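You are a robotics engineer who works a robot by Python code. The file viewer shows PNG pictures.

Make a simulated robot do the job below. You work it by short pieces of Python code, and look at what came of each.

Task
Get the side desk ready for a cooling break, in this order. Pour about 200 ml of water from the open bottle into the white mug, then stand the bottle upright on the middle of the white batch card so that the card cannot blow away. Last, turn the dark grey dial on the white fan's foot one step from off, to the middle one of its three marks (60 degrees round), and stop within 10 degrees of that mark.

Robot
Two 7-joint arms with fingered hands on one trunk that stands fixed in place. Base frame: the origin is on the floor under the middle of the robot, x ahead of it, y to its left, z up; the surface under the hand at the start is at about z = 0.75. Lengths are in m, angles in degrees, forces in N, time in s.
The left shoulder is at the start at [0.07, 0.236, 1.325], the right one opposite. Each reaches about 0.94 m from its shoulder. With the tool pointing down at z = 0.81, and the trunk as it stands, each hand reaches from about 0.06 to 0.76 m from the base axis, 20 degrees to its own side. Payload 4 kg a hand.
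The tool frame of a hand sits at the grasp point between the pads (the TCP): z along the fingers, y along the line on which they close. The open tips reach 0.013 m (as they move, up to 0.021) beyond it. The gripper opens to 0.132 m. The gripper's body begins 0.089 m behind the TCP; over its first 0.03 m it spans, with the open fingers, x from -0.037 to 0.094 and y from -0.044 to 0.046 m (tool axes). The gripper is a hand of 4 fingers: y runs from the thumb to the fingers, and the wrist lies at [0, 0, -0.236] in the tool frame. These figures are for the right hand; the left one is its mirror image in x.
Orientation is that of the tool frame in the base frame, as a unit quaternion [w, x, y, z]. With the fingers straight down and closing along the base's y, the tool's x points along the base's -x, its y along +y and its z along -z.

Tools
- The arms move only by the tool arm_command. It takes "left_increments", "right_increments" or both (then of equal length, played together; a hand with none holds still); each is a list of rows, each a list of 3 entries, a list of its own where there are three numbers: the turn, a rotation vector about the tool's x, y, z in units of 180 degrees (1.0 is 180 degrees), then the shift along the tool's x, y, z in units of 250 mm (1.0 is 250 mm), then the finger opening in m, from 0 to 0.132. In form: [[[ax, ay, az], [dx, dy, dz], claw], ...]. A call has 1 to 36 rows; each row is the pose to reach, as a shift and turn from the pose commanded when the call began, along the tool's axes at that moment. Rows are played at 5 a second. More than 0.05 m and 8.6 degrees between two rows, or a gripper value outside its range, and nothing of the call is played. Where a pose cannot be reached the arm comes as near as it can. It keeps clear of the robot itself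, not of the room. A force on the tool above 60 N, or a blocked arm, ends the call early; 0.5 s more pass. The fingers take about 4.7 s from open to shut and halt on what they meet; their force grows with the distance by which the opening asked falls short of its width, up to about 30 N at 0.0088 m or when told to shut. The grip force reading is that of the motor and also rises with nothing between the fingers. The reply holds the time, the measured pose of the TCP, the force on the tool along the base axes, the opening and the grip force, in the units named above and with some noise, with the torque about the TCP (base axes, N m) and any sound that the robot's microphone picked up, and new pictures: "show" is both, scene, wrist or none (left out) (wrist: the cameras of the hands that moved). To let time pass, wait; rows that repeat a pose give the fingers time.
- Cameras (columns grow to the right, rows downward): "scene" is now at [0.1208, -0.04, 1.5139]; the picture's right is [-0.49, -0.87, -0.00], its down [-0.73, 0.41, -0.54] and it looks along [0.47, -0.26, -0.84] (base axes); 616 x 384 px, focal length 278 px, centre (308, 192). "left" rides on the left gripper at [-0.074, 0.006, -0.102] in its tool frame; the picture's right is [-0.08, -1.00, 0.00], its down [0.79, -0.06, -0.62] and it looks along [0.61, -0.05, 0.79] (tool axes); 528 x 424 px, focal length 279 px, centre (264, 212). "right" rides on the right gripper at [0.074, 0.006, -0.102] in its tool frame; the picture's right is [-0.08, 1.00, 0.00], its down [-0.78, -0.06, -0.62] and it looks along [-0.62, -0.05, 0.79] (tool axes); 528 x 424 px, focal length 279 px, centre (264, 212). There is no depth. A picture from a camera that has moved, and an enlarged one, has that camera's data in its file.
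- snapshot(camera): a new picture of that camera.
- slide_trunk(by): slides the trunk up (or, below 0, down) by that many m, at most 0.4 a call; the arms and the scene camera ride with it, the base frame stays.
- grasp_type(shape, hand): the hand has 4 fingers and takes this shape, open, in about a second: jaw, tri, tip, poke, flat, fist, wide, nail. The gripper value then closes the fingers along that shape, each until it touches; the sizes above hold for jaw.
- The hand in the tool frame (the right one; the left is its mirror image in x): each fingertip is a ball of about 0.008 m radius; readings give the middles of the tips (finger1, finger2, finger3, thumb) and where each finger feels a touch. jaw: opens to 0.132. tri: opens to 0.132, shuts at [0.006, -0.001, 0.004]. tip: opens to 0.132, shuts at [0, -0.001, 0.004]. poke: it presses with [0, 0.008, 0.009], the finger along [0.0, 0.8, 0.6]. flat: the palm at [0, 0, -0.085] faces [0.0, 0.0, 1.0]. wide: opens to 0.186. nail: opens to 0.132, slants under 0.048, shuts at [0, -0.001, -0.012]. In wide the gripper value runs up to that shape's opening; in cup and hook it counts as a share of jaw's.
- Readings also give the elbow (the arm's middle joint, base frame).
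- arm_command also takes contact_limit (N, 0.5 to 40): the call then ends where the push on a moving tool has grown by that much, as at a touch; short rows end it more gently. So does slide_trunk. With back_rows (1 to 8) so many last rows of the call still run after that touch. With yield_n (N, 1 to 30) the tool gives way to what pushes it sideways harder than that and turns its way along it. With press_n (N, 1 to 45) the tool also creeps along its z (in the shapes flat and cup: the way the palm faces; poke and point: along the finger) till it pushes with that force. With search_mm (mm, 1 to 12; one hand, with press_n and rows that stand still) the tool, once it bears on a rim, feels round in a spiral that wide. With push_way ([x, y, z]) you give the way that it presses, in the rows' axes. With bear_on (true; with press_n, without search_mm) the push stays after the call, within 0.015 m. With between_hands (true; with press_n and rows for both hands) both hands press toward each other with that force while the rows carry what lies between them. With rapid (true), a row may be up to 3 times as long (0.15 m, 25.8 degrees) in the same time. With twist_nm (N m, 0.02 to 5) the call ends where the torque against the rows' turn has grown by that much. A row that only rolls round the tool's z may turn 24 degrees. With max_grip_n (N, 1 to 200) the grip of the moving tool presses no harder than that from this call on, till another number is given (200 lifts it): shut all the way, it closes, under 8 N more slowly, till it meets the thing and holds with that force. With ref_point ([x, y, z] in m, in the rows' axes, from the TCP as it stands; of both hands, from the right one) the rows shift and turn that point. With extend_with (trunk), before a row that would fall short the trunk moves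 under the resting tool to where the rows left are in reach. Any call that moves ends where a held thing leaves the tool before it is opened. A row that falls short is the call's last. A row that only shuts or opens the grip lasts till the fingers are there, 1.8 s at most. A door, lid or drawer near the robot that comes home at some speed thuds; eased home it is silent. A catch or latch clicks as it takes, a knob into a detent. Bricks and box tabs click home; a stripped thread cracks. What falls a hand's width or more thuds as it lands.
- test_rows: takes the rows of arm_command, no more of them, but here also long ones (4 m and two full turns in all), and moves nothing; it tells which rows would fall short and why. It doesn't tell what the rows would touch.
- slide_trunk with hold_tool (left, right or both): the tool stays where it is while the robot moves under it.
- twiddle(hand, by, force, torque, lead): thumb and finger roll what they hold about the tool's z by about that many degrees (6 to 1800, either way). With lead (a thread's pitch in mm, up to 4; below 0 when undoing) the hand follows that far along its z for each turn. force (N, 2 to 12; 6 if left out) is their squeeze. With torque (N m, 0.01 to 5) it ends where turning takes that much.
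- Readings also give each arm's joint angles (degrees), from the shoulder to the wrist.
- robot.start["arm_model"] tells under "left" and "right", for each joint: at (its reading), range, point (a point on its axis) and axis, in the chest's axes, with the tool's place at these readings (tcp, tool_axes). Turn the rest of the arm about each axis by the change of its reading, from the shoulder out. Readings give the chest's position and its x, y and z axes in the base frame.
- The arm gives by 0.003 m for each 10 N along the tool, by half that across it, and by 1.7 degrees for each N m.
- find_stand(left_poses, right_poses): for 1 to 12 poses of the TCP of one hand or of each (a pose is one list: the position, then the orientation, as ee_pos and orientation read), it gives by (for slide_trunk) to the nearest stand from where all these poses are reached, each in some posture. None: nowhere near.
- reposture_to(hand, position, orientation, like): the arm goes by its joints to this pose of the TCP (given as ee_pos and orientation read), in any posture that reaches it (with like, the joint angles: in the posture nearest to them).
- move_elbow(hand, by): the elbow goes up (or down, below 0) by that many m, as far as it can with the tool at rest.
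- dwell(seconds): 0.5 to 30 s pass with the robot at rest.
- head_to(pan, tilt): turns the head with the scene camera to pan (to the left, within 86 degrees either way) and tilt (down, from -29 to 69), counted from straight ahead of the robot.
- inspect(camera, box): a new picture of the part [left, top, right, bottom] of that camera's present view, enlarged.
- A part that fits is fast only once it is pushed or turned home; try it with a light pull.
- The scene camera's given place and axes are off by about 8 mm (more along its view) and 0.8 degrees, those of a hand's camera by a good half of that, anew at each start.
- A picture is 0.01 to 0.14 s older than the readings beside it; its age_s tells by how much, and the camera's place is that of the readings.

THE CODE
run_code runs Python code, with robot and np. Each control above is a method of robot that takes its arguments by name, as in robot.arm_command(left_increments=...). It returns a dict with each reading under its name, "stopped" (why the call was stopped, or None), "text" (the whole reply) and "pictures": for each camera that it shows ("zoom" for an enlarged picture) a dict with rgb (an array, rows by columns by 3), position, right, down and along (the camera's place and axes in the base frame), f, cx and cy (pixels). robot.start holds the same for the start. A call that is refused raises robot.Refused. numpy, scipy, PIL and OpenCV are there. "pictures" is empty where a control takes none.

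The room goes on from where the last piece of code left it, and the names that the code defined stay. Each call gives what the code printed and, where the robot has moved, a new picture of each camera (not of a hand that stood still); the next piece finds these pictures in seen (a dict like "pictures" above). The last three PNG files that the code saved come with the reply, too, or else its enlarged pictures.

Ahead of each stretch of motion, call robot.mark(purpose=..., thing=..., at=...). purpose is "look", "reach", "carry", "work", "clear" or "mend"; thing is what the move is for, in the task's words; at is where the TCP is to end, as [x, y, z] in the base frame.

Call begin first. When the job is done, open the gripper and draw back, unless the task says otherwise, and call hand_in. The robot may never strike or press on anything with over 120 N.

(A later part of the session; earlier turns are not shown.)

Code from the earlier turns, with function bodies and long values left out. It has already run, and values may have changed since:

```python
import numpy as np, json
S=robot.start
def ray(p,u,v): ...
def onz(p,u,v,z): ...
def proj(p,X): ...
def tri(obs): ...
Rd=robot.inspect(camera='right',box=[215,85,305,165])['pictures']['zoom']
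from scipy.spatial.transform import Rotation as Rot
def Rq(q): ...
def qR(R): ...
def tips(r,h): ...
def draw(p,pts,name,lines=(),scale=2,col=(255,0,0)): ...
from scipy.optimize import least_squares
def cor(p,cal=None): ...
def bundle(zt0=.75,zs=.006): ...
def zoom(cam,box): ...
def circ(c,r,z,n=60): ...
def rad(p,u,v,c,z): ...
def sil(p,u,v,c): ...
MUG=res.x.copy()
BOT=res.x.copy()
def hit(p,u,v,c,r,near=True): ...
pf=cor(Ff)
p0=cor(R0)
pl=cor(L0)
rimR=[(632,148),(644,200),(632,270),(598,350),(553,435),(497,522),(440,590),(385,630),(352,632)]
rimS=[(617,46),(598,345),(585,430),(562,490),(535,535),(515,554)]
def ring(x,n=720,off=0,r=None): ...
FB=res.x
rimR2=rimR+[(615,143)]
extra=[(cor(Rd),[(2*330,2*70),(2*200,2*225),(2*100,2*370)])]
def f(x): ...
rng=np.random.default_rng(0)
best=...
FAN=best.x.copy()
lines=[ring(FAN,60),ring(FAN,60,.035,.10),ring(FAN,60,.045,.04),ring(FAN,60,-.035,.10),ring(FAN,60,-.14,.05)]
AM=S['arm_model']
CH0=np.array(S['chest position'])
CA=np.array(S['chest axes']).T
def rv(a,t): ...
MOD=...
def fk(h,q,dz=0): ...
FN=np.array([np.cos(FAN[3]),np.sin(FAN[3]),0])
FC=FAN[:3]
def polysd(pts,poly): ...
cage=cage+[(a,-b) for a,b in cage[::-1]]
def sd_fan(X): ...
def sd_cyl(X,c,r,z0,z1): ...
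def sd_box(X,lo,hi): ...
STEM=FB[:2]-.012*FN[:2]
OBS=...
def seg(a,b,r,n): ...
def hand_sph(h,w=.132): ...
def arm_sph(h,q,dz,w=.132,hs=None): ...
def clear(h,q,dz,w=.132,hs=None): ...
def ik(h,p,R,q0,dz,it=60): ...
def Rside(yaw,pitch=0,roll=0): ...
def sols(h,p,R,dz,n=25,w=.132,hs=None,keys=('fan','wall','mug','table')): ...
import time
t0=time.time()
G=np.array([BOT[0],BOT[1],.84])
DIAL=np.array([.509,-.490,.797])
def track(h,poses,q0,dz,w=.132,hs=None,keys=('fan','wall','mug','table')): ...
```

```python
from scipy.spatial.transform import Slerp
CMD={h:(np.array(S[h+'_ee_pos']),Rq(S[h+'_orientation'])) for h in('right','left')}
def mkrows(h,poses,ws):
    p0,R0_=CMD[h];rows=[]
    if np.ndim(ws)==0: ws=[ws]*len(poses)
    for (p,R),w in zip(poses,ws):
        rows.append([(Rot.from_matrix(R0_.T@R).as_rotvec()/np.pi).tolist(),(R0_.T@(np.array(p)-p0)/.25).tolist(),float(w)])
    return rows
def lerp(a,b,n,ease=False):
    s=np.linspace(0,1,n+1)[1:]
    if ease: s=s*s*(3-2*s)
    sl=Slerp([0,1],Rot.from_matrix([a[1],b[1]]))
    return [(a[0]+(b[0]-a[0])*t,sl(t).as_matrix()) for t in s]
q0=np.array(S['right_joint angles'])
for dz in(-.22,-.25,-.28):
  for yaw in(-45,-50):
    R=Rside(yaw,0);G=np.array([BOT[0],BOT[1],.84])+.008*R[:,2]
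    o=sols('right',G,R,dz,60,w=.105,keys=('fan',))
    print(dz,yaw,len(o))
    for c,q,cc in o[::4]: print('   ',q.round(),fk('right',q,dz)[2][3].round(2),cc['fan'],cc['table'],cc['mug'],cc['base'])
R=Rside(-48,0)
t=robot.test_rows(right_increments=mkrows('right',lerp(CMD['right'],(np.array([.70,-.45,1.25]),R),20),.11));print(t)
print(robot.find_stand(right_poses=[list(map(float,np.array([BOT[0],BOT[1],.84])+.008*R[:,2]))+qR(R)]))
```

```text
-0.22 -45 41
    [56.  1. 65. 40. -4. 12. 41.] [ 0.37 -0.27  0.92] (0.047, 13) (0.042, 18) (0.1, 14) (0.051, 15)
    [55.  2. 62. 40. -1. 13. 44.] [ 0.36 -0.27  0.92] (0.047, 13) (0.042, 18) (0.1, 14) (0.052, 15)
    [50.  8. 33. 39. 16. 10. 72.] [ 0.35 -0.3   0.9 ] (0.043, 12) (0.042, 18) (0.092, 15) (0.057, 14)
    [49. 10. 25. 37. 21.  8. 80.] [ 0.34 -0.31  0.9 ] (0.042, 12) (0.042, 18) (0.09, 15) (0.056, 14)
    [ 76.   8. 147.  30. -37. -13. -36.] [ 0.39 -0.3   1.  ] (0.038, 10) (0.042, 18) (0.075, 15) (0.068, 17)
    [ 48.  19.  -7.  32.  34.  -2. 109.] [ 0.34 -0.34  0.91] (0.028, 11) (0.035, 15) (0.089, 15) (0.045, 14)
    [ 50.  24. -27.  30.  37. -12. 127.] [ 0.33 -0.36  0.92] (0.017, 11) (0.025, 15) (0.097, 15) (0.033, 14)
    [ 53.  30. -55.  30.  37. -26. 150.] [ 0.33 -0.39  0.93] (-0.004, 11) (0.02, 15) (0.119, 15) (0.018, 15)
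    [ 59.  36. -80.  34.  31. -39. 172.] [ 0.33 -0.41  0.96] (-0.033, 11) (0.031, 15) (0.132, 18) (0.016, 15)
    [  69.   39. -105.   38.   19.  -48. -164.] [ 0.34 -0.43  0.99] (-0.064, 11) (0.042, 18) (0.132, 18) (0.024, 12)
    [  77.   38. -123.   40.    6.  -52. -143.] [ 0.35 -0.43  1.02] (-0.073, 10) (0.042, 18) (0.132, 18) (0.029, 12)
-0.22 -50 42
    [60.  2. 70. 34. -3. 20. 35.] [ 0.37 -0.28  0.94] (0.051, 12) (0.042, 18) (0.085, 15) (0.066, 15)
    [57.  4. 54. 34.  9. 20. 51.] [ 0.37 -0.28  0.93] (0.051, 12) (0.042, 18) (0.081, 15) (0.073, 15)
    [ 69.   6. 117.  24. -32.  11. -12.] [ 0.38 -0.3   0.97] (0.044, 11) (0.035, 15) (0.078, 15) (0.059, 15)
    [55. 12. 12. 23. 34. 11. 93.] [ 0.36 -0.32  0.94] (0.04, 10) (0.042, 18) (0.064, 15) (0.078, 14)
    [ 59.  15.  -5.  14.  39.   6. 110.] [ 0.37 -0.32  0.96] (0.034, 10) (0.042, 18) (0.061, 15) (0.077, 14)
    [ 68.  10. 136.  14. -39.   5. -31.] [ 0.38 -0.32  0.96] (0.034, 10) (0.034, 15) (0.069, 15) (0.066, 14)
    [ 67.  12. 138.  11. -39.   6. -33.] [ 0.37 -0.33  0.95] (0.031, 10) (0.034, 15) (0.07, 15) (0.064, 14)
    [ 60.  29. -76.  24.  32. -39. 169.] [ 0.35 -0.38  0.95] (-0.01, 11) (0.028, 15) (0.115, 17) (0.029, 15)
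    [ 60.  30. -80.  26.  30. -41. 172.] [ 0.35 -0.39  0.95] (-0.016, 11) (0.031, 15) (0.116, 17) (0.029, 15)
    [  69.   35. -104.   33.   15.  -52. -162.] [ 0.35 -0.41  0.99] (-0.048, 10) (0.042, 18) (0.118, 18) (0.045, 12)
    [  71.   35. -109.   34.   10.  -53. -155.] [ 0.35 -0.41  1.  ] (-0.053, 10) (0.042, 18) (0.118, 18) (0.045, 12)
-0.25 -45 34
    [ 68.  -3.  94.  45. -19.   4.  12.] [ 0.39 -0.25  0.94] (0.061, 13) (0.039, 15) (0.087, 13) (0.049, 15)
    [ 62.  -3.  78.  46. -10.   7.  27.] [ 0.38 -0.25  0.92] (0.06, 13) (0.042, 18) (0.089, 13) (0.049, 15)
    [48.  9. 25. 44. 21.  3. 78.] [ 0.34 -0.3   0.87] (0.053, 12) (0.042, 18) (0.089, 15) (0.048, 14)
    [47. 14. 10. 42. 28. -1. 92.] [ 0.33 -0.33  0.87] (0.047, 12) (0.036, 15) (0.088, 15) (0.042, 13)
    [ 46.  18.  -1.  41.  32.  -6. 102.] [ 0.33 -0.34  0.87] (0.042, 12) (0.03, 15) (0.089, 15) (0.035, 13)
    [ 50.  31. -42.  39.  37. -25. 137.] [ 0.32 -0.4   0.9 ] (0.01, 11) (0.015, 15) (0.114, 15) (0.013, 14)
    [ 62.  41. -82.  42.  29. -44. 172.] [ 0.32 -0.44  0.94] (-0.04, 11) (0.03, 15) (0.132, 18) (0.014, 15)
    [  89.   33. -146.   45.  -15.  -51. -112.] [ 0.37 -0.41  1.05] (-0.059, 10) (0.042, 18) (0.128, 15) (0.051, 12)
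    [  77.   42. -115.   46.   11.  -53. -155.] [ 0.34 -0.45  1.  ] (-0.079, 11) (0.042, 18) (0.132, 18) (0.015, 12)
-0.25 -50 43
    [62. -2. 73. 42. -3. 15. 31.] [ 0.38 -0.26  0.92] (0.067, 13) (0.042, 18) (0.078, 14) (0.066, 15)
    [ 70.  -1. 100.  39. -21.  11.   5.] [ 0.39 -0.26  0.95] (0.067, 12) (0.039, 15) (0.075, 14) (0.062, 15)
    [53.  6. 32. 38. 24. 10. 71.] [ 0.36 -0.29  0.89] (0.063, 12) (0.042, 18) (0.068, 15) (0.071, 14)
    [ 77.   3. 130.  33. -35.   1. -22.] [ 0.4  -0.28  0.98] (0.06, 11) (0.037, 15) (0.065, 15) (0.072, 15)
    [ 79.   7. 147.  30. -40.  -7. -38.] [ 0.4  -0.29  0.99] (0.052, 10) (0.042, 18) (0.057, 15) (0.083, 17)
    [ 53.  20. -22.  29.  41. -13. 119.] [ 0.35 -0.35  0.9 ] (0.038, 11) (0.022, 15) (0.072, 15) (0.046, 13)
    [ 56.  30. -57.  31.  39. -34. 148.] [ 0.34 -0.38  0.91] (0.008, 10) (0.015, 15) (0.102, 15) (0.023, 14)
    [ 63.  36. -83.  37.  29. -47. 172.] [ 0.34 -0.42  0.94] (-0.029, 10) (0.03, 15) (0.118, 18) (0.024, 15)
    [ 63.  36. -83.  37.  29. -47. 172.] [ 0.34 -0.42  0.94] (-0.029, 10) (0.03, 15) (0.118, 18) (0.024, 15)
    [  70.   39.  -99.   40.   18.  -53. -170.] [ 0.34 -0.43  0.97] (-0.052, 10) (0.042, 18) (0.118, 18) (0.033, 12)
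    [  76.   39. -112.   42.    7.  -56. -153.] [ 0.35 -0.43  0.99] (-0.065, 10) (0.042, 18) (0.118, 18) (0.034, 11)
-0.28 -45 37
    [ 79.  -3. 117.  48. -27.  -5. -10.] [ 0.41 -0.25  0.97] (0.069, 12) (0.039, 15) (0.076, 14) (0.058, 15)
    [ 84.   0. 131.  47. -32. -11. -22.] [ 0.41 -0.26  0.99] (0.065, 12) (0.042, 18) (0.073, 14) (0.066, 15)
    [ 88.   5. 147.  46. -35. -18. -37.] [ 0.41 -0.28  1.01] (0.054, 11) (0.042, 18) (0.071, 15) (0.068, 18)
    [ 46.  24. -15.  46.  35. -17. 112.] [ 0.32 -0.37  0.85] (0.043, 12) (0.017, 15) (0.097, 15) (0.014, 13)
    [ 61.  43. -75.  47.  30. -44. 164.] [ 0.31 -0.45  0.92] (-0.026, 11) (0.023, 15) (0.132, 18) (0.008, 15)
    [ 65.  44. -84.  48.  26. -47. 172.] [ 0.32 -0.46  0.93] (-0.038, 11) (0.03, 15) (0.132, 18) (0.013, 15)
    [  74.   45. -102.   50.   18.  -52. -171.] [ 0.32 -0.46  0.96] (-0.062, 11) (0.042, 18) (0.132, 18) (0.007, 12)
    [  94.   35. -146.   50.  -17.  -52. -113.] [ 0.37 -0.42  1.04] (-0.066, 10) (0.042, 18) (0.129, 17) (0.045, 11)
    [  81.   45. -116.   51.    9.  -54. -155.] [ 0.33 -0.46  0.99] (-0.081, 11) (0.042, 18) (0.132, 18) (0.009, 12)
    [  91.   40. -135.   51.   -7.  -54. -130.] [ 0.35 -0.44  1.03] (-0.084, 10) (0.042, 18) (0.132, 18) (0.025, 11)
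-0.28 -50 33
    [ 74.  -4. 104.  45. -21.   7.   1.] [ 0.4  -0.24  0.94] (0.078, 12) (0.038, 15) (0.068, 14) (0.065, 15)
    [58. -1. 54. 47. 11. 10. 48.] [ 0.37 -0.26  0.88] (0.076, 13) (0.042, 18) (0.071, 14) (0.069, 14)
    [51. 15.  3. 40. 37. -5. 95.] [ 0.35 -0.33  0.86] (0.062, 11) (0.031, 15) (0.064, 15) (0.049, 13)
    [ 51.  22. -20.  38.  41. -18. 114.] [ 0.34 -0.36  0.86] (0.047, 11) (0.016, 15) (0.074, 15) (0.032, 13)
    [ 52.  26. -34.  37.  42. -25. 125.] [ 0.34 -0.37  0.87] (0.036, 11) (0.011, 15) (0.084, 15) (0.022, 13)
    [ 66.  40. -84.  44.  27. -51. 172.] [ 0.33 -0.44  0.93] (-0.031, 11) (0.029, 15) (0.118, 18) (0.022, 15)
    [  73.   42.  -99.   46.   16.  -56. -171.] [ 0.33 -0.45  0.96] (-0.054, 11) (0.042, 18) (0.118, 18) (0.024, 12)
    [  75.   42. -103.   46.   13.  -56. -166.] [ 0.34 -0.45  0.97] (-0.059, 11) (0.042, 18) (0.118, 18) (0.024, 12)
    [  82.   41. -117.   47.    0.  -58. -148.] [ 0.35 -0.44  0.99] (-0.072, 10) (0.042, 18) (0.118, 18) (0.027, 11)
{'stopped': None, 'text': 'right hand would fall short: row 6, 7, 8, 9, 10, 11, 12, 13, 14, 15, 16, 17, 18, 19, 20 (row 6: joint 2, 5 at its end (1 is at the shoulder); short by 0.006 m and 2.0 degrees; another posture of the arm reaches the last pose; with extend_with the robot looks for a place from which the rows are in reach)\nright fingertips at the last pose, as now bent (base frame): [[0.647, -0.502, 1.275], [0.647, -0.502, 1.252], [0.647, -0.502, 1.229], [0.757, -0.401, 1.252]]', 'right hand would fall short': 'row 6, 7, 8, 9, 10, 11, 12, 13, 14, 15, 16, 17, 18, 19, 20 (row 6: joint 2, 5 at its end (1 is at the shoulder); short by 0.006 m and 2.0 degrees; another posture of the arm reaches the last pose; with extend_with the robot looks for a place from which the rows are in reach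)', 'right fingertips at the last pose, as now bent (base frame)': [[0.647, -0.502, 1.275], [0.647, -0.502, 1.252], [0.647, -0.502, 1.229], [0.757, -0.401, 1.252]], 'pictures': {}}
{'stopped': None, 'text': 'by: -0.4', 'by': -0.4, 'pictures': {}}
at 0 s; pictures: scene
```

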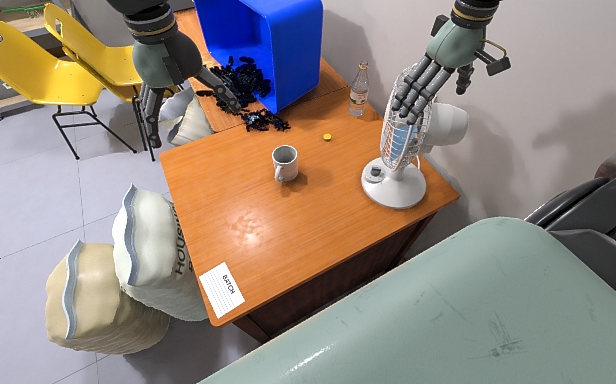

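```python
RG=Rside(-47,0);G=np.array([BOT[0],BOT[1],.84])+.008*RG[:,2]
for d in(.22,.25,.28,.31):
    t=robot.test_rows(right_increments=mkrows('right',[(G+[0,0,d],RG)],.11));print(d,t['text'][:330])
DZ=-.27
qg,e=ik('right',G,RG,[54,4,42,46,17,8,60],DZ);print(qg.round(),e,clear('right',qg,DZ,.11))
for back,up in[(.13,.05),(.16,.08),(.16,.12)]:
    PRE=G-back*RG[:,2]+[0,0,up]
    tr_=track('right',lerp((G,RG),(PRE,RG),10),qg,DZ,.11,keys=list(OBS));qp=tr_[0][-1];print('pre',PRE,qp.round(),tr_[1])
    print(' descent',[clear('right',qp,d)['fan'] for d in np.linspace(0,DZ,7)])
    for lift in(0,.07):
        q1,e=ik('right',CMD['right'][0]+[0,0,lift],CMD['right'][1],q0,0);print(' lift',lift,q1.round(),e)
        for s in np.linspace(0,1,11):
            q=q1+(qp-q1)*s;p,R,P,A=fk('right',q);c=clear('right',q,0)
            XL,rL=arm_sph('left',S['left_joint angles'],0);XR,rR=arm_sph('right',q,0)
            print('   ',round(s,1),p.round(3),P[3].round(2),c['fan'],c['wall'],(np.linalg.norm(XL[:,None]-XR[None],axis=2)-rL[:,None]-rR[None]).min().round(3))
```

```text
s are in reach)
right fingertips at the last pose, as now bent (base frame): [[0.773, -0.686,
0.25 right hand would fall short: row 1 (row 1: joint 2, 5 at its end (1 is at the shoulder); short by 0.282 m and 93.0 degrees; another posture of the arm reaches the last pose; with extend_with the robot looks for a place from which the rows are in reach)
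right fingertips at the last pose, as now bent (base frame): [[0.773, -0.686,
0.28 right hand would fall short: row 1 (row 1: joint 2, 5 at its end (1 is at the shoulder); short by 0.288 m and 96.0 degrees; another posture of the arm reaches the last pose; with extend_with the robot looks for a place from which the rows are in reach)
right fingertips at the last pose, as now bent (base frame): [[0.773, -0.686,
0.31 right hand would fall short: row 1 (row 1: joint 2, 5 at its end (1 is at the shoulder); short by 0.293 m and 98.0 degrees; another posture of the arm reaches the last pose; with extend_with the robot looks for a place from which the rows are in reach)
right fingertips at the last pose, as now bent (base frame): [[0.773, -0.686,
[53.  3. 41. 47. 15.  6. 60.] 1.057551562725459e-05 {'fan': (0.068, 13), 'table': (0.042, 18), 'wall': (0.03, 33), 'mug': (0.082, 15), 'base': (0.057, 14), 'cap': (0.048, 18), 'bin': (0.046, 38)}
pre [ 0.7355 -0.5378  0.89  ] [ 38. -16.  35.  88.  21. -10.  51.] {'fan': (0.069, 46, 9), 'table': (-0.002, 7, 8), 'wall': (0.04, 33, 0), 'mug': (0.049, 15, 7), 'base': (0.062, 14, 0), 'cap': (0.052, 48, 0), 'bin': (0.055, 38, 0)}
 descent [(0.075, 42), (0.064, 42), (0.057, 20), (0.056, 25), (0.056, 30), (0.062, 31), (0.069, 46)]
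 lift 0 [ -9. 122.   7. 113. -75.  28.  31.] 7.315795951474329e-05
    0.0 [ 0.41  -0.475  1.148] [ 0.13 -0.53  1.51] (0.039, 38) (0.132, 7) 0.292
    0.1 [ 0.489 -0.436  1.158] [ 0.11 -0.56  1.44] (-0.025, 38) (0.096, 7) 0.235
    0.2 [ 0.56  -0.408  1.204] [ 0.1  -0.58  1.36] (0.047, 38) (0.078, 7) 0.211
    0.3 [ 0.615 -0.404  1.272] [ 0.1  -0.58  1.28] (0.106, 51) (0.08, 7) 0.245
    0.4 [ 0.648 -0.428  1.343] [ 0.12 -0.56  1.2 ] (0.145, 44) (0.101, 7) 0.285
    0.5 [ 0.662 -0.477  1.397] [ 0.15 -0.52  1.14] (0.126, 18) (0.102, 15) 0.334
    0.6 [ 0.664 -0.538  1.417] [ 0.18 -0.47  1.09] (0.072, 14) (0.118, 15) 0.348
    0.7 [ 0.667 -0.593  1.395] [ 0.22 -0.4   1.06] (0.014, 14) (0.073, 23) 0.348
    0.8 [ 0.678 -0.622  1.335] [ 0.25 -0.32  1.04] (-0.022, 14) (0.033, 23) 0.283
    0.9 [ 0.703 -0.607  1.25 ] [ 0.28 -0.24  1.05] (0.023, 17) (0.045, 23) 0.205
    1.0 [ 0.736 -0.538  1.16 ] [ 0.3  -0.16  1.07] (0.075, 42) (0.118, 33) 0.118
 lift 0.07 [ -5. 128.  10. 108. -80.  37.  26.] 7.979943803109485e-05
    0.0 [ 0.41  -0.475  1.219] [ 0.12 -0.51  1.54] (0.086, 38) (0.154, 7) 0.294
    0.1 [ 0.483 -0.446  1.219] [ 0.1  -0.55  1.47] (0.036, 38) (0.109, 7) 0.255
    0.2 [ 0.55  -0.423  1.253] [ 0.1  -0.58  1.39] (0.077, 38) (0.083, 7) 0.241
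    0.3 [ 0.603 -0.418  1.311] [ 0.1  -0.58  1.31] (0.131, 51) (0.077, 7) 0.261
    0.4 [ 0.636 -0.438  1.374] [ 0.12 -0.57  1.23] (0.161, 51) (0.087, 15) 0.285
    0.5 [ 0.651 -0.484  1.423] [ 0.15 -0.53  1.16] (0.153, 13) (0.085, 15) 0.34
    0.6 [ 0.656 -0.544  1.439] [ 0.18 -0.48  1.1 ] (0.089, 13) (0.102, 15) 0.348
    0.7 [ 0.661 -0.599  1.413] [ 0.22 -0.41  1.06] (0.024, 13) (0.072, 23) 0.348
    0.8 [ 0.675 -0.628  1.348] [ 0.26 -0.33  1.05] (-0.023, 14) (0.03, 23) 0.289
    0.9 [ 0.702 -0.611  1.257] [ 0.28 -0.24  1.05] (0.02, 15) (0.041, 23) 0.208
    1.0 [ 0.736 -0.538  1.16 ] [ 0.3  -0.16  1.07] (0.075, 42) (0.118, 33) 0.118
pre [ 0.7151 -0.5158  0.92  ] [ 37. -20.  33.  96.  24. -14.  47.] {'fan': (0.058, 31, 9), 'table': (0.0, 7, 7), 'wall': (0.042, 33, 0), 'mug': (0.052, 15, 5), 'base': (0.064, 14, 0), 'cap': (0.054, 48, 0), 'bin': (0.057, 38, 0)}
 descent [(0.086, 21), (0.064, 21), (0.05, 22), (0.044, 22), (0.043, 27), (0.045, 32), (0.053, 32)]
 lift 0 [ -9. 122.   7. 113. -75.  28.  31.] 7.315795951474329e-05
    0.0 [ 0.41  -0.475  1.148] [ 0.13 -0.53  1.51] (0.039, 38) (0.132, 7) 0.292
    0.1 [ 0.487 -0.431  1.153] [ 0.11 -0.56  1.43] (-0.028, 38) (0.095, 7) 0.23
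    0.2 [ 0.557 -0.397  1.195] [ 0.1  -0.58  1.35] (0.049, 38) (0.078, 7) 0.199
    0.3 [ 0.612 -0.385  1.263] [ 0.1  -0.58  1.27] (0.104, 51) (0.081, 7) 0.223
    0.4 [ 0.645 -0.402  1.338] [ 0.12 -0.56  1.2 ] (0.138, 18) (0.104, 7) 0.258
    0.5 [ 0.658 -0.445  1.397] [ 0.15 -0.51  1.13] (0.117, 14) (0.125, 15) 0.308
    0.6 [ 0.659 -0.504  1.424] [ 0.18 -0.45  1.08] (0.065, 14) (0.146, 15) 0.328
    0.7 [ 0.658 -0.559  1.409] [ 0.22 -0.38  1.05] (0.015, 14) (0.11, 23) 0.329
    0.8 [ 0.666 -0.59   1.356] [ 0.25 -0.3   1.04] (0.007, 14) (0.066, 23) 0.26
    0.9 [ 0.686 -0.58   1.276] [ 0.28 -0.22  1.05] (0.051, 18) (0.073, 23) 0.184
    1.0 [ 0.715 -0.516  1.19 ] [ 0.29 -0.14  1.07] (0.086, 21) (0.14, 33) 0.102
 lift 0.07 [ -5. 128.  10. 108. -80.  37.  26.] 7.979943803109485e-05
    0.0 [ 0.41  -0.475  1.219] [ 0.12 -0.51  1.54] (0.086, 38) (0.154, 7) 0.294
    0.1 [ 0.481 -0.443  1.213] [ 0.1  -0.55  1.47] (0.03, 38) (0.108, 7) 0.25
    0.2 [ 0.548 -0.413  1.243] [ 0.1  -0.58  1.39] (0.072, 38) (0.082, 7) 0.229
    0.3 [ 0.601 -0.4    1.3  ] [ 0.1  -0.58  1.3 ] (0.124, 51) (0.078, 7) 0.242
    0.4 [ 0.635 -0.413  1.367] [ 0.12 -0.56  1.22] (0.159, 51) (0.096, 7) 0.261
    0.5 [ 0.649 -0.452  1.421] [ 0.15 -0.52  1.15] (0.141, 13) (0.108, 15) 0.307
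    0.6 [ 0.652 -0.508  1.445] [ 0.19 -0.47  1.09] (0.079, 13) (0.13, 15) 0.334
    0.7 [ 0.654 -0.563  1.427] [ 0.22 -0.39  1.05] (0.023, 14) (0.109, 23) 0.339
    0.8 [ 0.664 -0.595  1.369] [ 0.26 -0.31  1.04] (0.004, 14) (0.063, 23) 0.267
    0.9 [ 0.686 -0.584  1.283] [ 0.28 -0.22  1.05] (0.05, 17) (0.069, 23) 0.186
    1.0 [ 0.715 -0.516  1.19 ] [ 0.29 -0.14  1.07] (0.086, 21) (0.14, 33) 0.102
pre [ 0.7151 -0.5158  0.96  ] [ 40. -19.  31.  98.  28. -17.  43.] {'fan': (0.05, 31, 9), 'table': (0.008, 7, 7), 'wall': (0.042, 33, 0), 'mug': (0.061, 14, 3), 'base': (0.066, 14, 0), 'cap': (0.058, 48, 0), 'bin': (0.057, 38, 0)}
 descent [(0.108, 42), (0.083, 21), (0.062, 21), (0.049, 22), (0.043, 22), (0.043, 27), (0.045, 32)]
 lift 0 [ -9. 122.   7. 113. -75.  28.  31.] 7.315795951474329e-05
    0.0 [ 0.41  -0.475  1.148] [ 0.13 -0.53  1.51] (0.039, 38) (0.132, 7) 0.292
    0.1 [ 0.489 -0.431  1.155] [ 0.11 -0.56  1.43] (-0.026, 38) (0.095, 7) 0.23
    0.2 [ 0.561 -0.396  1.201] [ 0.1  -0.58  1.35] (0.056, 38) (0.078, 7) 0.198
    0.3 [ 0.615 -0.383  1.274] [ 0.11 -0.58  1.27] (0.11, 51) (0.081, 7) 0.224
    0.4 [ 0.646 -0.4    1.354] [ 0.12 -0.56  1.2 ] (0.146, 18) (0.104, 7) 0.253
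    0.5 [ 0.656 -0.444  1.419] [ 0.15 -0.51  1.13] (0.122, 14) (0.131, 15) 0.3
    0.6 [ 0.654 -0.503  1.45 ] [ 0.19 -0.46  1.08] (0.07, 13) (0.153, 15) 0.32
    0.7 [ 0.652 -0.559  1.438] [ 0.23 -0.38  1.05] (0.025, 13) (0.112, 23) 0.321
    0.8 [ 0.66  -0.592  1.387] [ 0.27 -0.3   1.05] (0.026, 13) (0.068, 23) 0.252
    0.9 [ 0.682 -0.581  1.311] [ 0.29 -0.22  1.06] (0.075, 14) (0.073, 23) 0.175
    1.0 [ 0.715 -0.516  1.23 ] [ 0.31 -0.14  1.09] (0.108, 42) (0.14, 33) 0.097
 lift 0.07 [ -5. 128.  10. 108. -80.  37.  26.] 7.979943803109485e-05
    0.0 [ 0.41  -0.475  1.219] [ 0.12 -0.51  1.54] (0.086, 38) (0.154, 7) 0.294
    0.1 [ 0.483 -0.443  1.215] [ 0.1  -0.55  1.47] (0.032, 38) (0.108, 7) 0.25
    0.2 [ 0.551 -0.412  1.248] [ 0.1  -0.58  1.39] (0.079, 38) (0.082, 7) 0.229
    0.3 [ 0.604 -0.398  1.31 ] [ 0.1  -0.58  1.3 ] (0.13, 51) (0.078, 7) 0.24
    0.4 [ 0.636 -0.41   1.382] [ 0.12 -0.56  1.22] (0.17, 51) (0.096, 7) 0.255
    0.5 [ 0.648 -0.45   1.442] [ 0.16 -0.52  1.15] (0.144, 13) (0.114, 15) 0.303
    0.6 [ 0.647 -0.508  1.471] [ 0.19 -0.47  1.1 ] (0.083, 13) (0.137, 15) 0.326
    0.7 [ 0.647 -0.564  1.456] [ 0.23 -0.39  1.06] (0.031, 13) (0.112, 23) 0.333
    0.8 [ 0.657 -0.597  1.4  ] [ 0.27 -0.31  1.05] (0.023, 13) (0.065, 23) 0.259
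    0.9 [ 0.681 -0.585  1.318] [ 0.29 -0.22  1.06] (0.072, 14) (0.07, 23) 0.178
    1.0 [ 0.715 -0.516  1.23 ] [ 0.31 -0.14  1.09] (0.108, 42) (0.14, 33) 0.097
at 0 s; pictures: scene
```

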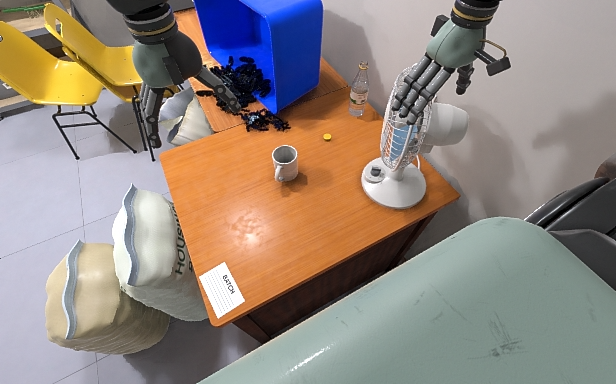

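```python
DZ=-.25
RG=Rside(-48,0);G=np.array([BOT[0],BOT[1],.84])+.008*RG[:,2]
qg,e=ik('right',G,RG,[54,4,42,46,17,8,60],DZ);print(qg.round(),e,clear('right',qg,DZ,.11))
print([clear('right',qg,d,.11)['fan'] for d in np.linspace(0,DZ,8)])
XL,rL=arm_sph('left',S['left_joint angles'],0)
HS=hand_sph('right')
def quick(q,dz=0):
    X,r=arm_sph('right',q,dz,hs=HS)
    return (sd_fan(X)-r).min(),(X[:,1]+.72-r).min(),(np.linalg.norm(XL[:,None]+[0,0,dz]-X[None],axis=2)-rL[:,None]-r[None]).min()
out=[]
t0=time.time()
for i in range(1500):
    p1=CMD['right'][0]+[rng.uniform(0,.08),rng.uniform(0,.08),rng.uniform(.06,.09)]
    q1,e=ik('right',p1,CMD['right'][1],q0,0)
    if e>1e-3 or q1[4]<-82:continue
    W=np.array([rng.uniform(.68,.88),rng.uniform(-.55,-.28),rng.uniform(1.15,1.3)]);yaw=rng.uniform(-48,0);pit=rng.uniform(0,30)
    qw,e=ik('right',W,Rside(yaw,pit),qg+[-10,0,rng.uniform(-20,30),30,0,0,0],0)
    if e>1e-3 or qw[1]<-4:continue
    Q=[q1+(qw-q1)*s for s in np.linspace(0,1,15)];c=np.min([quick(q) for q in Q],0);P=np.array([fk('right',q)[0] for q in Q])
    u=(W-p1)/np.linalg.norm(W-p1);dev=np.linalg.norm(np.cross(P-p1,u),axis=1).max()
    L=np.linalg.norm(np.diff(P,axis=0),axis=1).sum()+np.linalg.norm(W-G+[0,0,DZ])
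    out.append((c.min(),dev,L,p1,W,yaw,pit,qw,c))
    if time.time()-t0>40:break
out=[o for o in out if o[0]>.06 and o[1]<.16];out.sort(key=lambda o:o[2]-3*min(o[0],.08))
for o in out[:10]: print(np.round(o[:3],3),o[3].round(2),o[4].round(2),round(o[5]),round(o[6]),o[7].round(),o[8].round(3))
```

```text
[53.  4. 42. 43. 15. 10. 61.] 3.381756540390147e-05 {'fan': (0.063, 12), 'table': (0.042, 18), 'wall': (0.031, 33), 'mug': (0.08, 15), 'base': (0.064, 14), 'cap': (0.046, 18), 'bin': (0.045, 38)}
[(0.044, 12), (0.038, 12), (0.036, 11), (0.034, 11), (0.036, 11), (0.04, 12), (0.048, 12), (0.063, 12)]
at 0 s; pictures: none, as the robot has not moved
```

```python
out=[];t0=time.time();cnt=[0,0,0]
for i in range(4000):
    p1=CMD['right'][0]+[rng.uniform(0,.12),rng.uniform(0,.12),rng.uniform(.06,.11)];pi1=rng.uniform(0,25)
    R1=rv([0,1,0],-np.radians(pi1))@CMD['right'][1]
    q1,e=ik('right',p1,R1,q0,0)
    if e>1e-3 or q1[4]<-83:cnt[0]+=1;continue
    W=np.array([rng.uniform(.68,.9),rng.uniform(-.55,-.2),rng.uniform(1.15,1.36)]);yaw=rng.uniform(-48,10);pit=rng.uniform(0,30)
    qw,e=ik('right',W,Rside(yaw,pit),qg+[-10,rng.uniform(0,30),rng.uniform(-20,30),30,0,0,0],0)
    if e>1e-3 or qw[1]<-4:cnt[1]+=1;continue
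    Q=[q1+(qw-q1)*s for s in np.linspace(0,1,15)];c=np.min([quick(q) for q in Q],0);P=np.array([fk('right',q)[0] for q in Q])
    u=(W-p1)/np.linalg.norm(W-p1);dev=np.linalg.norm(np.cross(P-p1,u),axis=1).max()
    L=np.linalg.norm(np.diff(P,axis=0),axis=1).sum()+np.linalg.norm(W-G+[0,0,DZ])
    out.append((c.min(),dev,L,p1,W,yaw,pit,qw,c,pi1))
    if time.time()-t0>40:break
print(cnt,len(out))
o2=[o for o in out if o[0]>.05 and o[1]<.19];o2.sort(key=lambda o:o[2]-5*min(o[0],.075))
for o in o2[:14]: print(np.round(o[:3],3),o[3].round(2),round(o[9]),o[4].round(2),round(o[5]),round(o[6]),o[7].round(),o[8].round(3))
q1,e=ik('right',CMD['right'][0]+[.03,.05,.09],rv([0,1,0],-np.radians(15))@CMD['right'][1],q0,0);print(q1,e)
for s in np.linspace(0,1,11):
    q=q1+(qg-q1)*s;print(fk('right',q)[0],np.round(quick(q),3))
```

```text
[0, 3073, 0] 927
[0.064 0.058 0.649] [ 0.46 -0.41  1.23] 14 [ 0.69 -0.39  1.3 ] -3 2 [ 31.   2.  32. 119. -48. -56. 115.] [0.064 0.077 0.215]
[0.057 0.109 0.675] [ 0.44 -0.39  1.24] 7 [ 0.69 -0.39  1.26] 5 12 [ 40.   5.  42. 111. -83. -59. 136.] [0.057 0.077 0.208]
[0.05  0.109 0.699] [ 0.52 -0.41  1.25] 4 [ 0.7  -0.5   1.32] -21 2 [ 37.   0.  29. 112.  -5. -58.  77.] [0.05  0.069 0.214]
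[0.055 0.133 0.756] [ 0.5  -0.36  1.22] 12 [ 0.69 -0.38  1.35] 6 5 [ 46.  13.  34. 111. -83. -54. 148.] [0.055 0.077 0.158]
[0.053 0.119 0.756] [ 0.43 -0.39  1.25] 7 [ 0.7  -0.48  1.34] -2 1 [ 47.   6.  47. 104. -67. -56. 117.] [0.053 0.077 0.219]
[0.056 0.173 0.781] [ 0.52 -0.37  1.26] 16 [ 0.7  -0.42  1.33] 2 7 [ 51.   2.  48. 106. -83. -64. 128.] [0.056 0.076 0.187]
[0.052 0.164 0.936] [ 0.45 -0.46  1.22] 21 [ 0.78 -0.44  1.35] -16 5 [ 47.  -2.  22. 100.   6. -59.  68.] [0.052 0.077 0.158]
[  3.4811 122.1651  14.2889 119.6431 -73.86    27.3929  40.9168] 1.613691434123084e-06
[ 0.4404 -0.4249  1.2385] [0.08  0.134 0.243]
[ 0.5173 -0.4076  1.3034] [0.122 0.102 0.241]
[ 0.5705 -0.4211  1.391 ] [0.202 0.082 0.244]
[ 0.5973 -0.4699  1.4772] [0.263 0.077 0.302]
[ 0.6036 -0.5492  1.5373] [0.262 0.026 0.348]
[ 0.6022 -0.6445  1.5529] [ 0.203 -0.013  0.348]
[ 0.6083 -0.7343  1.5164] [ 0.145 -0.058  0.348]
[ 0.6342 -0.7949  1.4331] [ 0.08  -0.131  0.348]
[ 0.6844 -0.8052  1.3193] [-0.005 -0.149  0.331]
[ 0.7528 -0.7519  1.1975] [-0.057 -0.097  0.258]
[ 0.8241 -0.6329  1.09  ] [0.044 0.024 0.179]
at 0 s; pictures: none, as the robot has not moved
```

```python
def ikf(h,p,R,q0,dz,j,val,it=60):
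    q=np.array(q0,float);q[j]=val;m=MOD[h]
    for _ in range(it):
        pp,RR,P,A=fk(h,q,dz);e=np.concatenate([p-pp,.3*Rot.from_matrix(R@RR.T).as_rotvec()])
        if np.linalg.norm(e)<1e-4:break
        J=np.vstack([np.cross(A,pp-P).T,.3*A.T]);J[:,j]=0
        dq=np.degrees(J.T@np.linalg.solve(J@J.T+1e-5*np.eye(6),e))
        dq*=min(1,12/max(1e-9,np.abs(dq).max()));q=np.clip(q+dq,m['rng'][:,0],m['rng'][:,1])
    return q,np.linalg.norm(e)
p1=np.array([.45,-.42,1.235]);R1=rv([0,1,0],-np.radians(12))@CMD['right'][1]
q1,e=ik('right',p1,R1,q0,0);print(q1)
out=[];t0=time.time()
for i in range(4000):
    W=np.array([rng.uniform(.66,.86),rng.uniform(-.56,-.3),rng.uniform(1.12,1.33)]);yaw=rng.uniform(-48,0);pit=rng.uniform(0,15)
    qw,e=ikf('right',W,Rside(yaw,pit),[30,5,25,100,0,-35,70],0,1,rng.uniform(0,25))
    if e>1e-3:continue
    Q=[q1+(qw-q1)*s for s in np.linspace(0,1,15)];c=np.min([quick(q) for q in Q],0);P=np.array([fk('right',q)[0] for q in Q])
    u=(W-p1)/np.linalg.norm(W-p1);dev=np.linalg.norm(np.cross(P-p1,u),axis=1).max()
    L=np.linalg.norm(np.diff(P,axis=0),axis=1).sum()+np.linalg.norm(W-G+[0,0,DZ])
    out.append((c.min(),dev,L,W,yaw,pit,qw,c))
    if time.time()-t0>40:break
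o2=[o for o in out if o[0]>.06 and o[1]<.17];o2.sort(key=lambda o:o[2]-5*min(o[0],.075));print(len(out),len(o2))
for o in o2[:14]: print(np.round(o[:3],3),o[3].round(2),round(o[4]),round(o[5]),o[6].round(),o[7].round(3))
```

```text
[ -2.6627 125.2869  17.0725 116.3995 -72.8331  29.8156  40.8868]
3762 54
[0.065 0.06  0.567] [ 0.67 -0.5   1.27] -5 6 [ 25.  24.  36. 109. -56. -43. 134.] [0.065 0.077 0.23 ]
[0.066 0.097 0.62 ] [ 0.66 -0.55  1.27] -11 2 [ 22.  22.  39. 109. -46. -40. 125.] [0.066 0.077 0.225]
[0.063 0.073 0.618] [ 0.67 -0.42  1.29] -1 9 [ 40.   8.  41. 113. -79. -59. 137.] [0.063 0.077 0.234]
[0.064 0.09  0.626] [ 0.66 -0.54  1.29] 0 7 [ 37.  23.  48. 100. -77. -43. 134.] [0.064 0.067 0.234]
[0.063 0.067 0.625] [ 0.69 -0.45  1.28] -17 15 [ 31.  18.  21. 114. -34. -71. 124.] [0.063 0.077 0.229]
[0.064 0.085 0.643] [ 0.67 -0.54  1.31] -8 0 [ 30.  21.  41. 107. -54. -42. 125.] [0.064 0.077 0.231]
[0.061 0.082 0.641] [ 0.66 -0.54  1.3 ] -13 7 [ 33.  19.  40. 110. -56. -56. 128.] [0.061 0.077 0.234]
[0.063 0.068 0.663] [ 0.66 -0.53  1.33] -18 9 [ 36.  19.  34. 113. -50. -65. 128.] [0.063 0.077 0.234]
[0.065 0.084 0.673] [ 0.69 -0.44  1.31] -7 7 [ 39.   3.  38. 115. -55. -65. 117.] [0.065 0.077 0.232]
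[0.06  0.066 0.668] [ 0.73 -0.42  1.31] -14 12 [ 35.  23.   9. 110. -26. -69. 125.] [0.06  0.077 0.228]
[0.063 0.073 0.692] [ 0.71 -0.39  1.3 ] -8 7 [ 33.   6.  22. 115. -28. -63. 107.] [0.063 0.077 0.221]
[0.062 0.094 0.7  ] [ 0.69 -0.48  1.29] -18 9 [ 30.  10.  26. 115. -21. -65. 103.] [0.062 0.078 0.219]
[0.061 0.087 0.695] [ 0.7  -0.44  1.33] -5 3 [ 41.   2.  40. 112. -56. -60. 114.] [0.061 0.077 0.231]
[0.066 0.101 0.724] [ 0.68 -0.49  1.3 ] -22 13 [ 32.  14.  22. 116. -15. -73. 103.] [0.066 0.077 0.222]
at 0 s; pictures: none, as the robot has not moved
```

```python
for W,yaw,pit,j2 in[([.69,-.44,1.28],-15,5,10),([.68,-.45,1.27],-15,5,15),([.68,-.43,1.26],-20,5,8),([.68,-.42,1.25],-12,5,12),([.67,-.47,1.27],-12,5,18)]:
    W=np.array(W);RW=Rside(yaw,pit)
    qw,e=ikf('right',W,RW,[30,5,25,110,-20,-55,100],0,1,j2)
    Q=[q1+(qw-q1)*s for s in np.linspace(0,1,21)];c=np.array([quick(q) for q in Q])
    t=track('right',lerp((W,RW),(G-[0,0,DZ],RG),15),qw,0,.115,keys=('fan','wall'))
    print(W,yaw,qw.round(),fk('right',qw)[2][3],c.min(0).round(3),c[:,0].argmin(),t[0][7].round(),t[0][-1].round(),t[1])
print(robot.test_rows(right_increments=mkrows('right',lerp(CMD['right'],(p1,R1),6),.125))['text'])
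```

```text
[ 0.69 -0.44  1.28] -15 [ 25.  10.  21. 117. -15. -59. 102.] [ 0.2402 -0.307   1.0294] [0.059 0.077 0.21 ] 2 [ 27.  15.   9.  90.  21. -33.  88.] [49. 14.  8. 37. 33. -0. 94.] {'fan': (0.012, 12, 10), 'wall': (0.029, 33, 14)}
[ 0.68 -0.45  1.27] -15 [ 21.  15.  21. 118. -19. -57. 111.] [ 0.2186 -0.3365  1.0263] [0.056 0.077 0.209] 2 [ 26.  18.   6.  90.  21. -33.  92.] [49. 15.  4. 37. 34. -2. 97.] {'fan': (0.003, 12, 10), 'wall': (0.029, 33, 14)}
[ 0.68 -0.43  1.26] -20 [ 21.   8.  12. 120.  11. -57.  84.] [ 0.2227 -0.2905  1.0166] [0.057 0.077 0.193] 2 [ 27.  11.  10.  90.  24. -30.  83.] [49. 13. 11. 38. 31.  1. 90.] {'fan': (0.022, 12, 12), 'wall': (0.029, 33, 14)}
[ 0.68 -0.42  1.25] -12 [ 19.  12.  20. 120. -19. -54. 109.] [ 0.2063 -0.3184  1.0151] [0.052 0.077 0.203] 2 [ 25.  14.   9.  91.  19. -32.  89.] [49. 14.  8. 38. 32. -0. 93.] {'fan': (0.012, 13, 8), 'wall': (0.029, 33, 14)}
[ 0.67 -0.47  1.27] -12 [ 22.  18.  28. 117. -36. -53. 123.] [ 0.215  -0.3572  1.0323] [0.057 0.077 0.217] 3 [ 25.  18.  10.  91.  16. -33.  93.] [49. 14.  6. 37. 33. -1. 95.] {'fan': (-0.006, 13, 8), 'wall': (0.029, 33, 14)}
every row is in reach
right fingertips at the last pose, as now bent (base frame): [[0.427, -0.345, 1.227], [0.45, -0.345, 1.232], [0.472, -0.345, 1.237], [0.45, -0.494, 1.233]]
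at 0 s; pictures: scene
```

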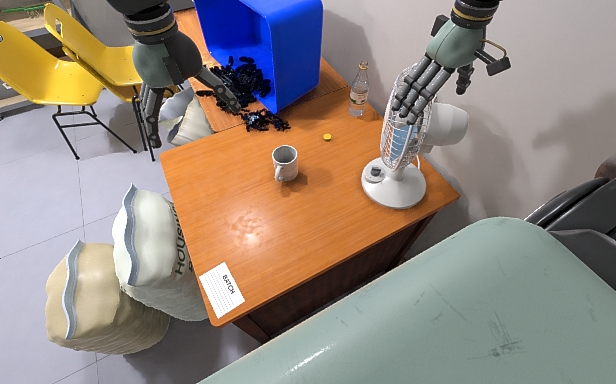

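```python
p1=np.array([.46,-.41,1.25]);R1=rv([0,1,0],-np.radians(15))@CMD['right'][1]
q1,e=ik('right',p1,R1,q0,0);print(q1)
RG=Rside(-50,0);G=np.array([BOT[0],BOT[1],.84])+.008*RG[:,2]
out=[];t0=time.time()
for i in range(4000):
    W=np.array([rng.uniform(.64,.8),rng.uniform(-.52,-.3),rng.uniform(1.15,1.33)]);yaw=rng.uniform(-50,-15);pit=rng.uniform(0,10);RW=Rside(yaw,pit)
    qw,e=ikf('right',W,RW,[30,5,15,110,20,-45,70],0,1,rng.uniform(-3,12))
    if e>1e-3:continue
    Q=[q1+(qw-q1)*s for s in np.linspace(0,1,15)];c=np.min([quick(q) for q in Q],0);P=np.array([fk('right',q)[0] for q in Q])
    if c.min()<.06:continue
    u=(W-p1)/np.linalg.norm(W-p1);dev=np.linalg.norm(np.cross(P-p1,u),axis=1).max()
    mid=G-[0,0,DZ]-.07*RG[:,2]+[0,0,.04]
    t=track('right',lerp((W,RW),(mid,RG),6)+lerp((mid,RG),(G-[0,0,DZ],RG),3),qw,0,.115,keys=('fan',))
    if not t: continue
    L=np.linalg.norm(np.diff(P,axis=0),axis=1).sum()+np.linalg.norm(W-G+[0,0,DZ])
    out.append((c[0],dev,L,W,yaw,pit,qw,t))
    if time.time()-t0>40:break
o2=[o for o in out if o[1]<.15];o2.sort(key=lambda o:o[2]-3*min(o[0],.08)-10*o[7][1]['fan'][0]);print(len(out),len(o2))
for o in o2[:12]: print(np.round(o[:3],3),o[3].round(2),round(o[4]),round(o[5]),o[6].round(),o[7][0][5].round(),o[7][0][-1].round(),o[7][1])
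```

```text
[ -1.9804 125.7324  18.8438 116.9037 -71.6962  29.1891  42.976 ]
474 183
[0.073 0.075 0.684] [ 0.65 -0.42  1.28] -16 0 [ 18.   6.  20. 126. -10. -55.  97.] [ 38.   6.  11.  66.  38. -10.  79.] [52. 11. 14. 35. 32.  5. 88.] {'fan': (0.04, 12, 8)}
[0.064 0.096 0.64 ] [ 0.65 -0.43  1.22] -15 7 [ 14.   7.  22. 123. -14. -55. 101.] [ 38.   7.   9.  66.  40. -12.  81.] [52. 12. 12. 34. 33.  3. 90.] {'fan': (0.038, 11, 8)}
[0.067 0.12  0.7  ] [ 0.66 -0.48  1.27] -15 5 [ 30.  -1.  40. 120. -37. -60. 101.] [39.  2. 18. 67. 35. -7. 73.] [52.  9. 21. 36. 29.  7. 81.] {'fan': (0.043, 12, 8)}
[0.064 0.132 0.737] [ 0.65 -0.51  1.29] -15 2 [ 36.  -2.  48. 118. -47. -58. 102.] [41. -3. 27. 68. 29. -4. 65.] [53.  7. 31. 38. 24. 10. 72.] {'fan': (0.046, 15, 1)}
[0.067 0.123 0.708] [ 0.65 -0.46  1.25] -19 3 [ 20.   1.  27. 122. -10. -55.  90.] [39.  2. 17. 67. 35. -8. 74.] [52. 10. 20. 36. 30.  7. 82.] {'fan': (0.042, 12, 8)}
[0.082 0.081 0.709] [ 0.64 -0.45  1.32] -15 2 [ 31.   1.  34. 125. -33. -65. 103.] [ 38.   7.   8.  66.  40. -12.  81.] [52. 12. 11. 34. 34.  3. 90.] {'fan': (0.038, 11, 8)}
[0.064 0.132 0.715] [ 0.65 -0.48  1.26] -21 0 [ 18.   2.  28. 122.  -9. -50.  90.] [40.  1. 19. 67. 34. -7. 72.] [52.  9. 23. 37. 29.  8. 80.] {'fan': (0.043, 12, 8)}
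[0.069 0.1   0.692] [ 0.66 -0.41  1.23] -18 3 [ 13.   6.  12. 125.   7. -52.  87.] [ 38.   6.  10.  66.  39. -11.  80.] [52. 12. 13. 35. 33.  4. 89.] {'fan': (0.039, 11, 8)}
[0.07  0.092 0.697] [ 0.68 -0.42  1.28] -15 4 [ 24.   3.  21. 121. -10. -58.  92.] [ 38.   7.  10.  66.  39. -11.  80.] [52. 12. 13. 35. 33.  4. 89.] {'fan': (0.039, 11, 8)}
[0.07  0.122 0.748] [ 0.65 -0.5   1.31] -17 1 [ 34.  -1.  42. 120. -36. -59.  98.] [40.  0. 21. 68. 33. -6. 71.] [52.  8. 25. 37. 28.  8. 78.] {'fan': (0.044, 12, 8)}
[0.069 0.099 0.679] [ 0.65 -0.4   1.21] -16 7 [ 12.   6.  12. 125.   4. -56.  90.] [ 38.   8.   7.  66.  41. -13.  83.] [52. 13. 10. 34. 34.  3. 92.] {'fan': (0.037, 11, 8)}
[0.079 0.116 0.744] [ 0.64 -0.46  1.29] -20 4 [ 24.   1.  27. 125.  -9. -62.  88.] [ 38.   5.  12.  67.  38. -10.  78.] [52. 11. 15. 35. 32.  5. 87.] {'fan': (0.04, 12, 8)}
at 0 s; pictures: none, as the robot has not moved
```

```python
LAST={}
def rep(r,h='right'):
    LAST['r']=r
    print('t',r['t'],'stopped',r['stopped'],'pos',r[h+'_ee_pos'],'q',r[h+'_joint angles'],'F',r[h+'_force'],'M',r[h+'_moment'],'w',r[h+'_width'],'grip',r[h+'_gripper_force'],'elbow',r[h+'_elbow'],'chest',r['chest position'])
def sync(r,h='right'): CMD[h]=(np.array(r[h+'_ee_pos']),Rq(r[h+'_orientation']))
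def go(poses,ws,h='right',quiet=False,**kw):
    r=robot.arm_command(**{h+'_increments':mkrows(h,poses,ws)},**kw);LAST['r']=r
    if r['stopped']: sync(r,h)
    else: CMD[h]=(np.array(poses[-1][0]),poses[-1][1])
    if not quiet or r['stopped']: rep(r,h)
    return r
def curq(h='right'): return np.array(LAST['r'][h+'_joint angles'])
def curdz(): return LAST['r']['chest position'][2]-CH0[2]
fl=lambda a:[float(x) for x in a]
W=np.array([.67,-.42,1.26]);RW=Rside(-18,3)
qw,e=ikf('right',W,RW,[20,5,15,120,0,-55,90],0,1,4)
c=np.min([quick(q1+(qw-q1)*s) for s in np.linspace(0,1,30)],0);print(qw,e,c)
assert c.min()>.06
robot.mark(purpose='reach',thing='open bottle',at=fl(G))
r=go(lerp(CMD['right'],(p1,R1),6,True),.12)
if not r['stopped']:
    c=np.min([quick(curq()+(qw-curq())*s) for s in np.linspace(0,1,30)],0);print(c)
    if c.min()>.055:
        r=robot.reposture_to(hand='right',position=fl(W),orientation=qR(RW),like=fl(qw));rep(r);print(r['text']);sync(r)
```

```text
[ 19.4429   4.      15.4757 122.2881   3.7469 -54.9659  85.5906] 1.2873873542492736e-06 [0.069  0.0767 0.1925]
t 2.4 stopped None pos [0.4572, -0.4096, 1.2519] q [1.9, 130.2, 13.0, 118.8, -65.9, 31.4, 45.2] F [-0.1, 0.0, -0.3] M [0.0, 0.0, -0.01] w 0.1185 grip 0.1 elbow [0.0933, -0.4964, 1.5561] chest [0.0036, -0.0026, 1.3252]
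[0.0707 0.0769 0.1822]
t 5.6 stopped None pos [0.669, -0.419, 1.2599] q [63.8, 78.4, -74.1, 123.3, 16.9, -61.0, 165.5] F [0.1, -1.1, 0.1] M [0.01, -0.02, -0.02] w 0.1184 grip 0.1 elbow [0.1611, -0.5681, 1.2922] chest [0.0045, -0.0023, 1.3271]
t: 5.6
left_ee_pos: [0.5588, -0.0376, 1.17]
left_orientation: [-0.001, 0.0, 1.0, 0.0]
left_force: [-0.3, 0.4, -0.5]
left_moment: [0.04, -0.01, 0.02]
left_width: 0.1318
left_gripper_force: 0.1
left_shape: jaw
left_fingertips: [[-0.0226, 0.0738, 0.0051], [0.0003, 0.0743, 0.0053], [0.0232, 0.074, 0.0048], [0.0002, -0.0753, 0.004]]
left_joint angles: [121.1, -2.1, -111.0, 72.5, -79.0, 36.0, -107.8]
left_elbow: [0.3726, 0.1938, 1.4966]
right_ee_pos: [0.669, -0.419, 1.2599]
right_orientation: [0.106, 0.717, -0.114, 0.679]
right_force: [0.1, -1.1, 0.1]
right_moment: [0.01, -0.02, -0.02]
right_width: 0.1184
right_gripper_force: 0.1
right_shape: jaw
right_fingertips: [[0.0236, 0.0675, 0.005], [-0.0007, 0.0679, 0.0057], [-0.0227, 0.068, 0.0055], [-0.0003, -0.0702, 0.0029]]
right_joint angles: [63.8, 78.4, -74.1, 123.3, 16.9, -61.0, 165.5]
right_elbow: [0.1611, -0.5681, 1.2922]
trunk travel left (down, up): [-0.805, 0.135]
chest position: [0.0045, -0.0023, 1.3271]
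chest axes: [[1.0, 0.0, -0.0033], [0.0, 1.0, 0.002], [0.0033, -0.002, 1.0]]
head pan, tilt: [-29.2, 57.0]
at 6 s; pictures: scene, right
```

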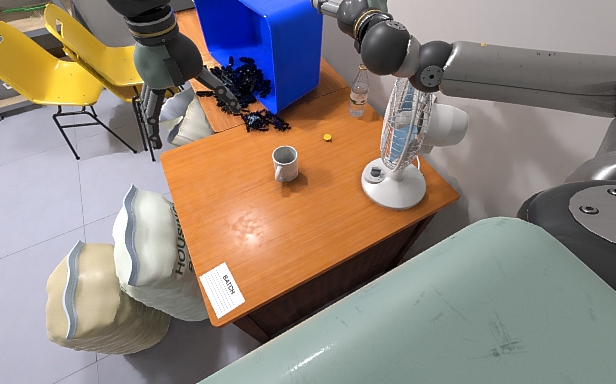

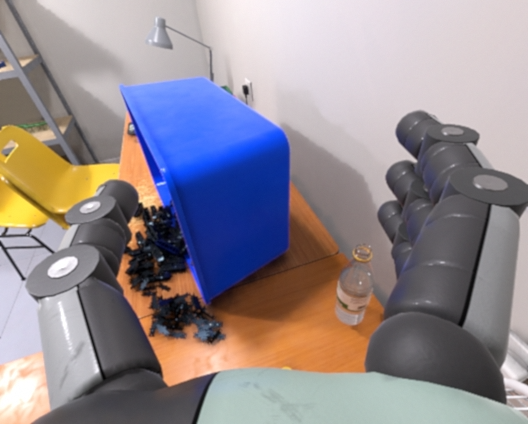

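```python
S1=seen['scene'];S1['cam']='scene';R1p=seen['right'];R1p['cam']='right'
Rb=zoom('right',[300,238,410,330])
q=curq();p,R,P,A=fk('right',q,curdz());print(p,P)
print('tips',proj(cor(R1p),tips(r,'right')))
draw(cor(S1),list(P[3:])+[p],'a.png',[P[3:6]])
draw(cor(Rb),[],'b.png',[circ(BOT,BOT[2],.755),circ(BOT,BOT[4],BOT[3])],scale=3)
qq=q
for j2 in np.linspace(78,0,14):
    qq,e=ikf('right',p,R,qq,curdz(),1,j2);print(qq.round(),fk('right',qq)[2][3],np.round(quick(qq),3),round(e,4))
print('bin corner bottom',onz(cor(R1p),209,304,.75),onz(cor(S1),277,113,.75),'top',tri([(cor(R1p),209,304),(cor(S1),277,113)]))
```

```text
[ 0.6644 -0.4177  1.263 ] [[ 0.0695 -0.1625  1.3274]
 [ 0.0695 -0.2358  1.3274]
 [ 0.0883 -0.3379  1.3181]
 [ 0.1624 -0.57    1.2911]
 [ 0.3824 -0.3965  1.2597]
 [ 0.4398 -0.3452  1.275 ]
 [ 0.4921 -0.3621  1.2723]]
tips [[421.0989 134.4211]
 [407.5275 183.1677]
 [397.8208 219.4095]
 [119.347  204.5952]]
[ 59.  78. -69. 123.  17. -61. 164.] [ 0.1617 -0.5695  1.2828] [0.1   0.09  0.221] 0.0
[ 32.  72. -38. 123.  17. -60. 154.] [ 0.1572 -0.5602  1.2316] [0.094 0.1   0.221] 0.0
[ 23.  66. -26. 123.  16. -59. 147.] [ 0.1555 -0.5476  1.1945] [0.09  0.112 0.221] 0.0
[ 18.  60. -19. 123.  16. -59. 140.] [ 0.1554 -0.5317  1.1616] [0.085 0.128 0.221] 0.0
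[ 16.  54. -13. 123.  15. -58. 134.] [ 0.1565 -0.5127  1.1317] [0.081 0.147 0.221] 0.0
[ 15.  48.  -9. 123.  14. -58. 128.] [ 0.1589 -0.4908  1.1046] [0.078 0.169 0.221] 0.0
[ 14.  42.  -5. 123.  13. -57. 122.] [ 0.1625 -0.4662  1.0804] [0.076 0.194 0.221] 0.0
[ 14.  36.  -2. 123.  11. -57. 116.] [ 0.1672 -0.4393  1.0593] [0.075 0.219 0.221] 0.0
[ 14.  30.   2. 123.  10. -57. 111.] [ 0.173  -0.4103  1.0414] [0.076 0.219 0.221] 0.0
[ 15.  24.   5. 123.   9. -56. 105.] [ 0.1799 -0.3795  1.0271] [0.079 0.219 0.221] 0.0
[ 16.  18.   8. 123.   7. -56.  99.] [ 0.1877 -0.3473  1.0165] [0.083 0.219 0.221] 0.0
[ 17.  12.  11. 123.   6. -56.  94.] [ 0.1964 -0.3139  1.0098] [0.09  0.219 0.215] 0.0
[ 18.   6.  14. 123.   4. -56.  88.] [ 0.206  -0.2798  1.0072] [0.099 0.219 0.209] 0.0
[ 20.   0.  18. 123.   3. -55.  82.] [ 0.2163 -0.2454  1.0089] [0.107 0.219 0.204] 0.0
bin corner bottom [ 0.9647 -0.3342  0.75  ] [ 0.9702 -0.344   0.75  ] top (array([ 0.952 , -0.3366,  0.7676]), [np.float64(0.0010088983024365793), np.float64(0.0010088983024367983)])
at 6 s; pictures: a.png, b.png
```

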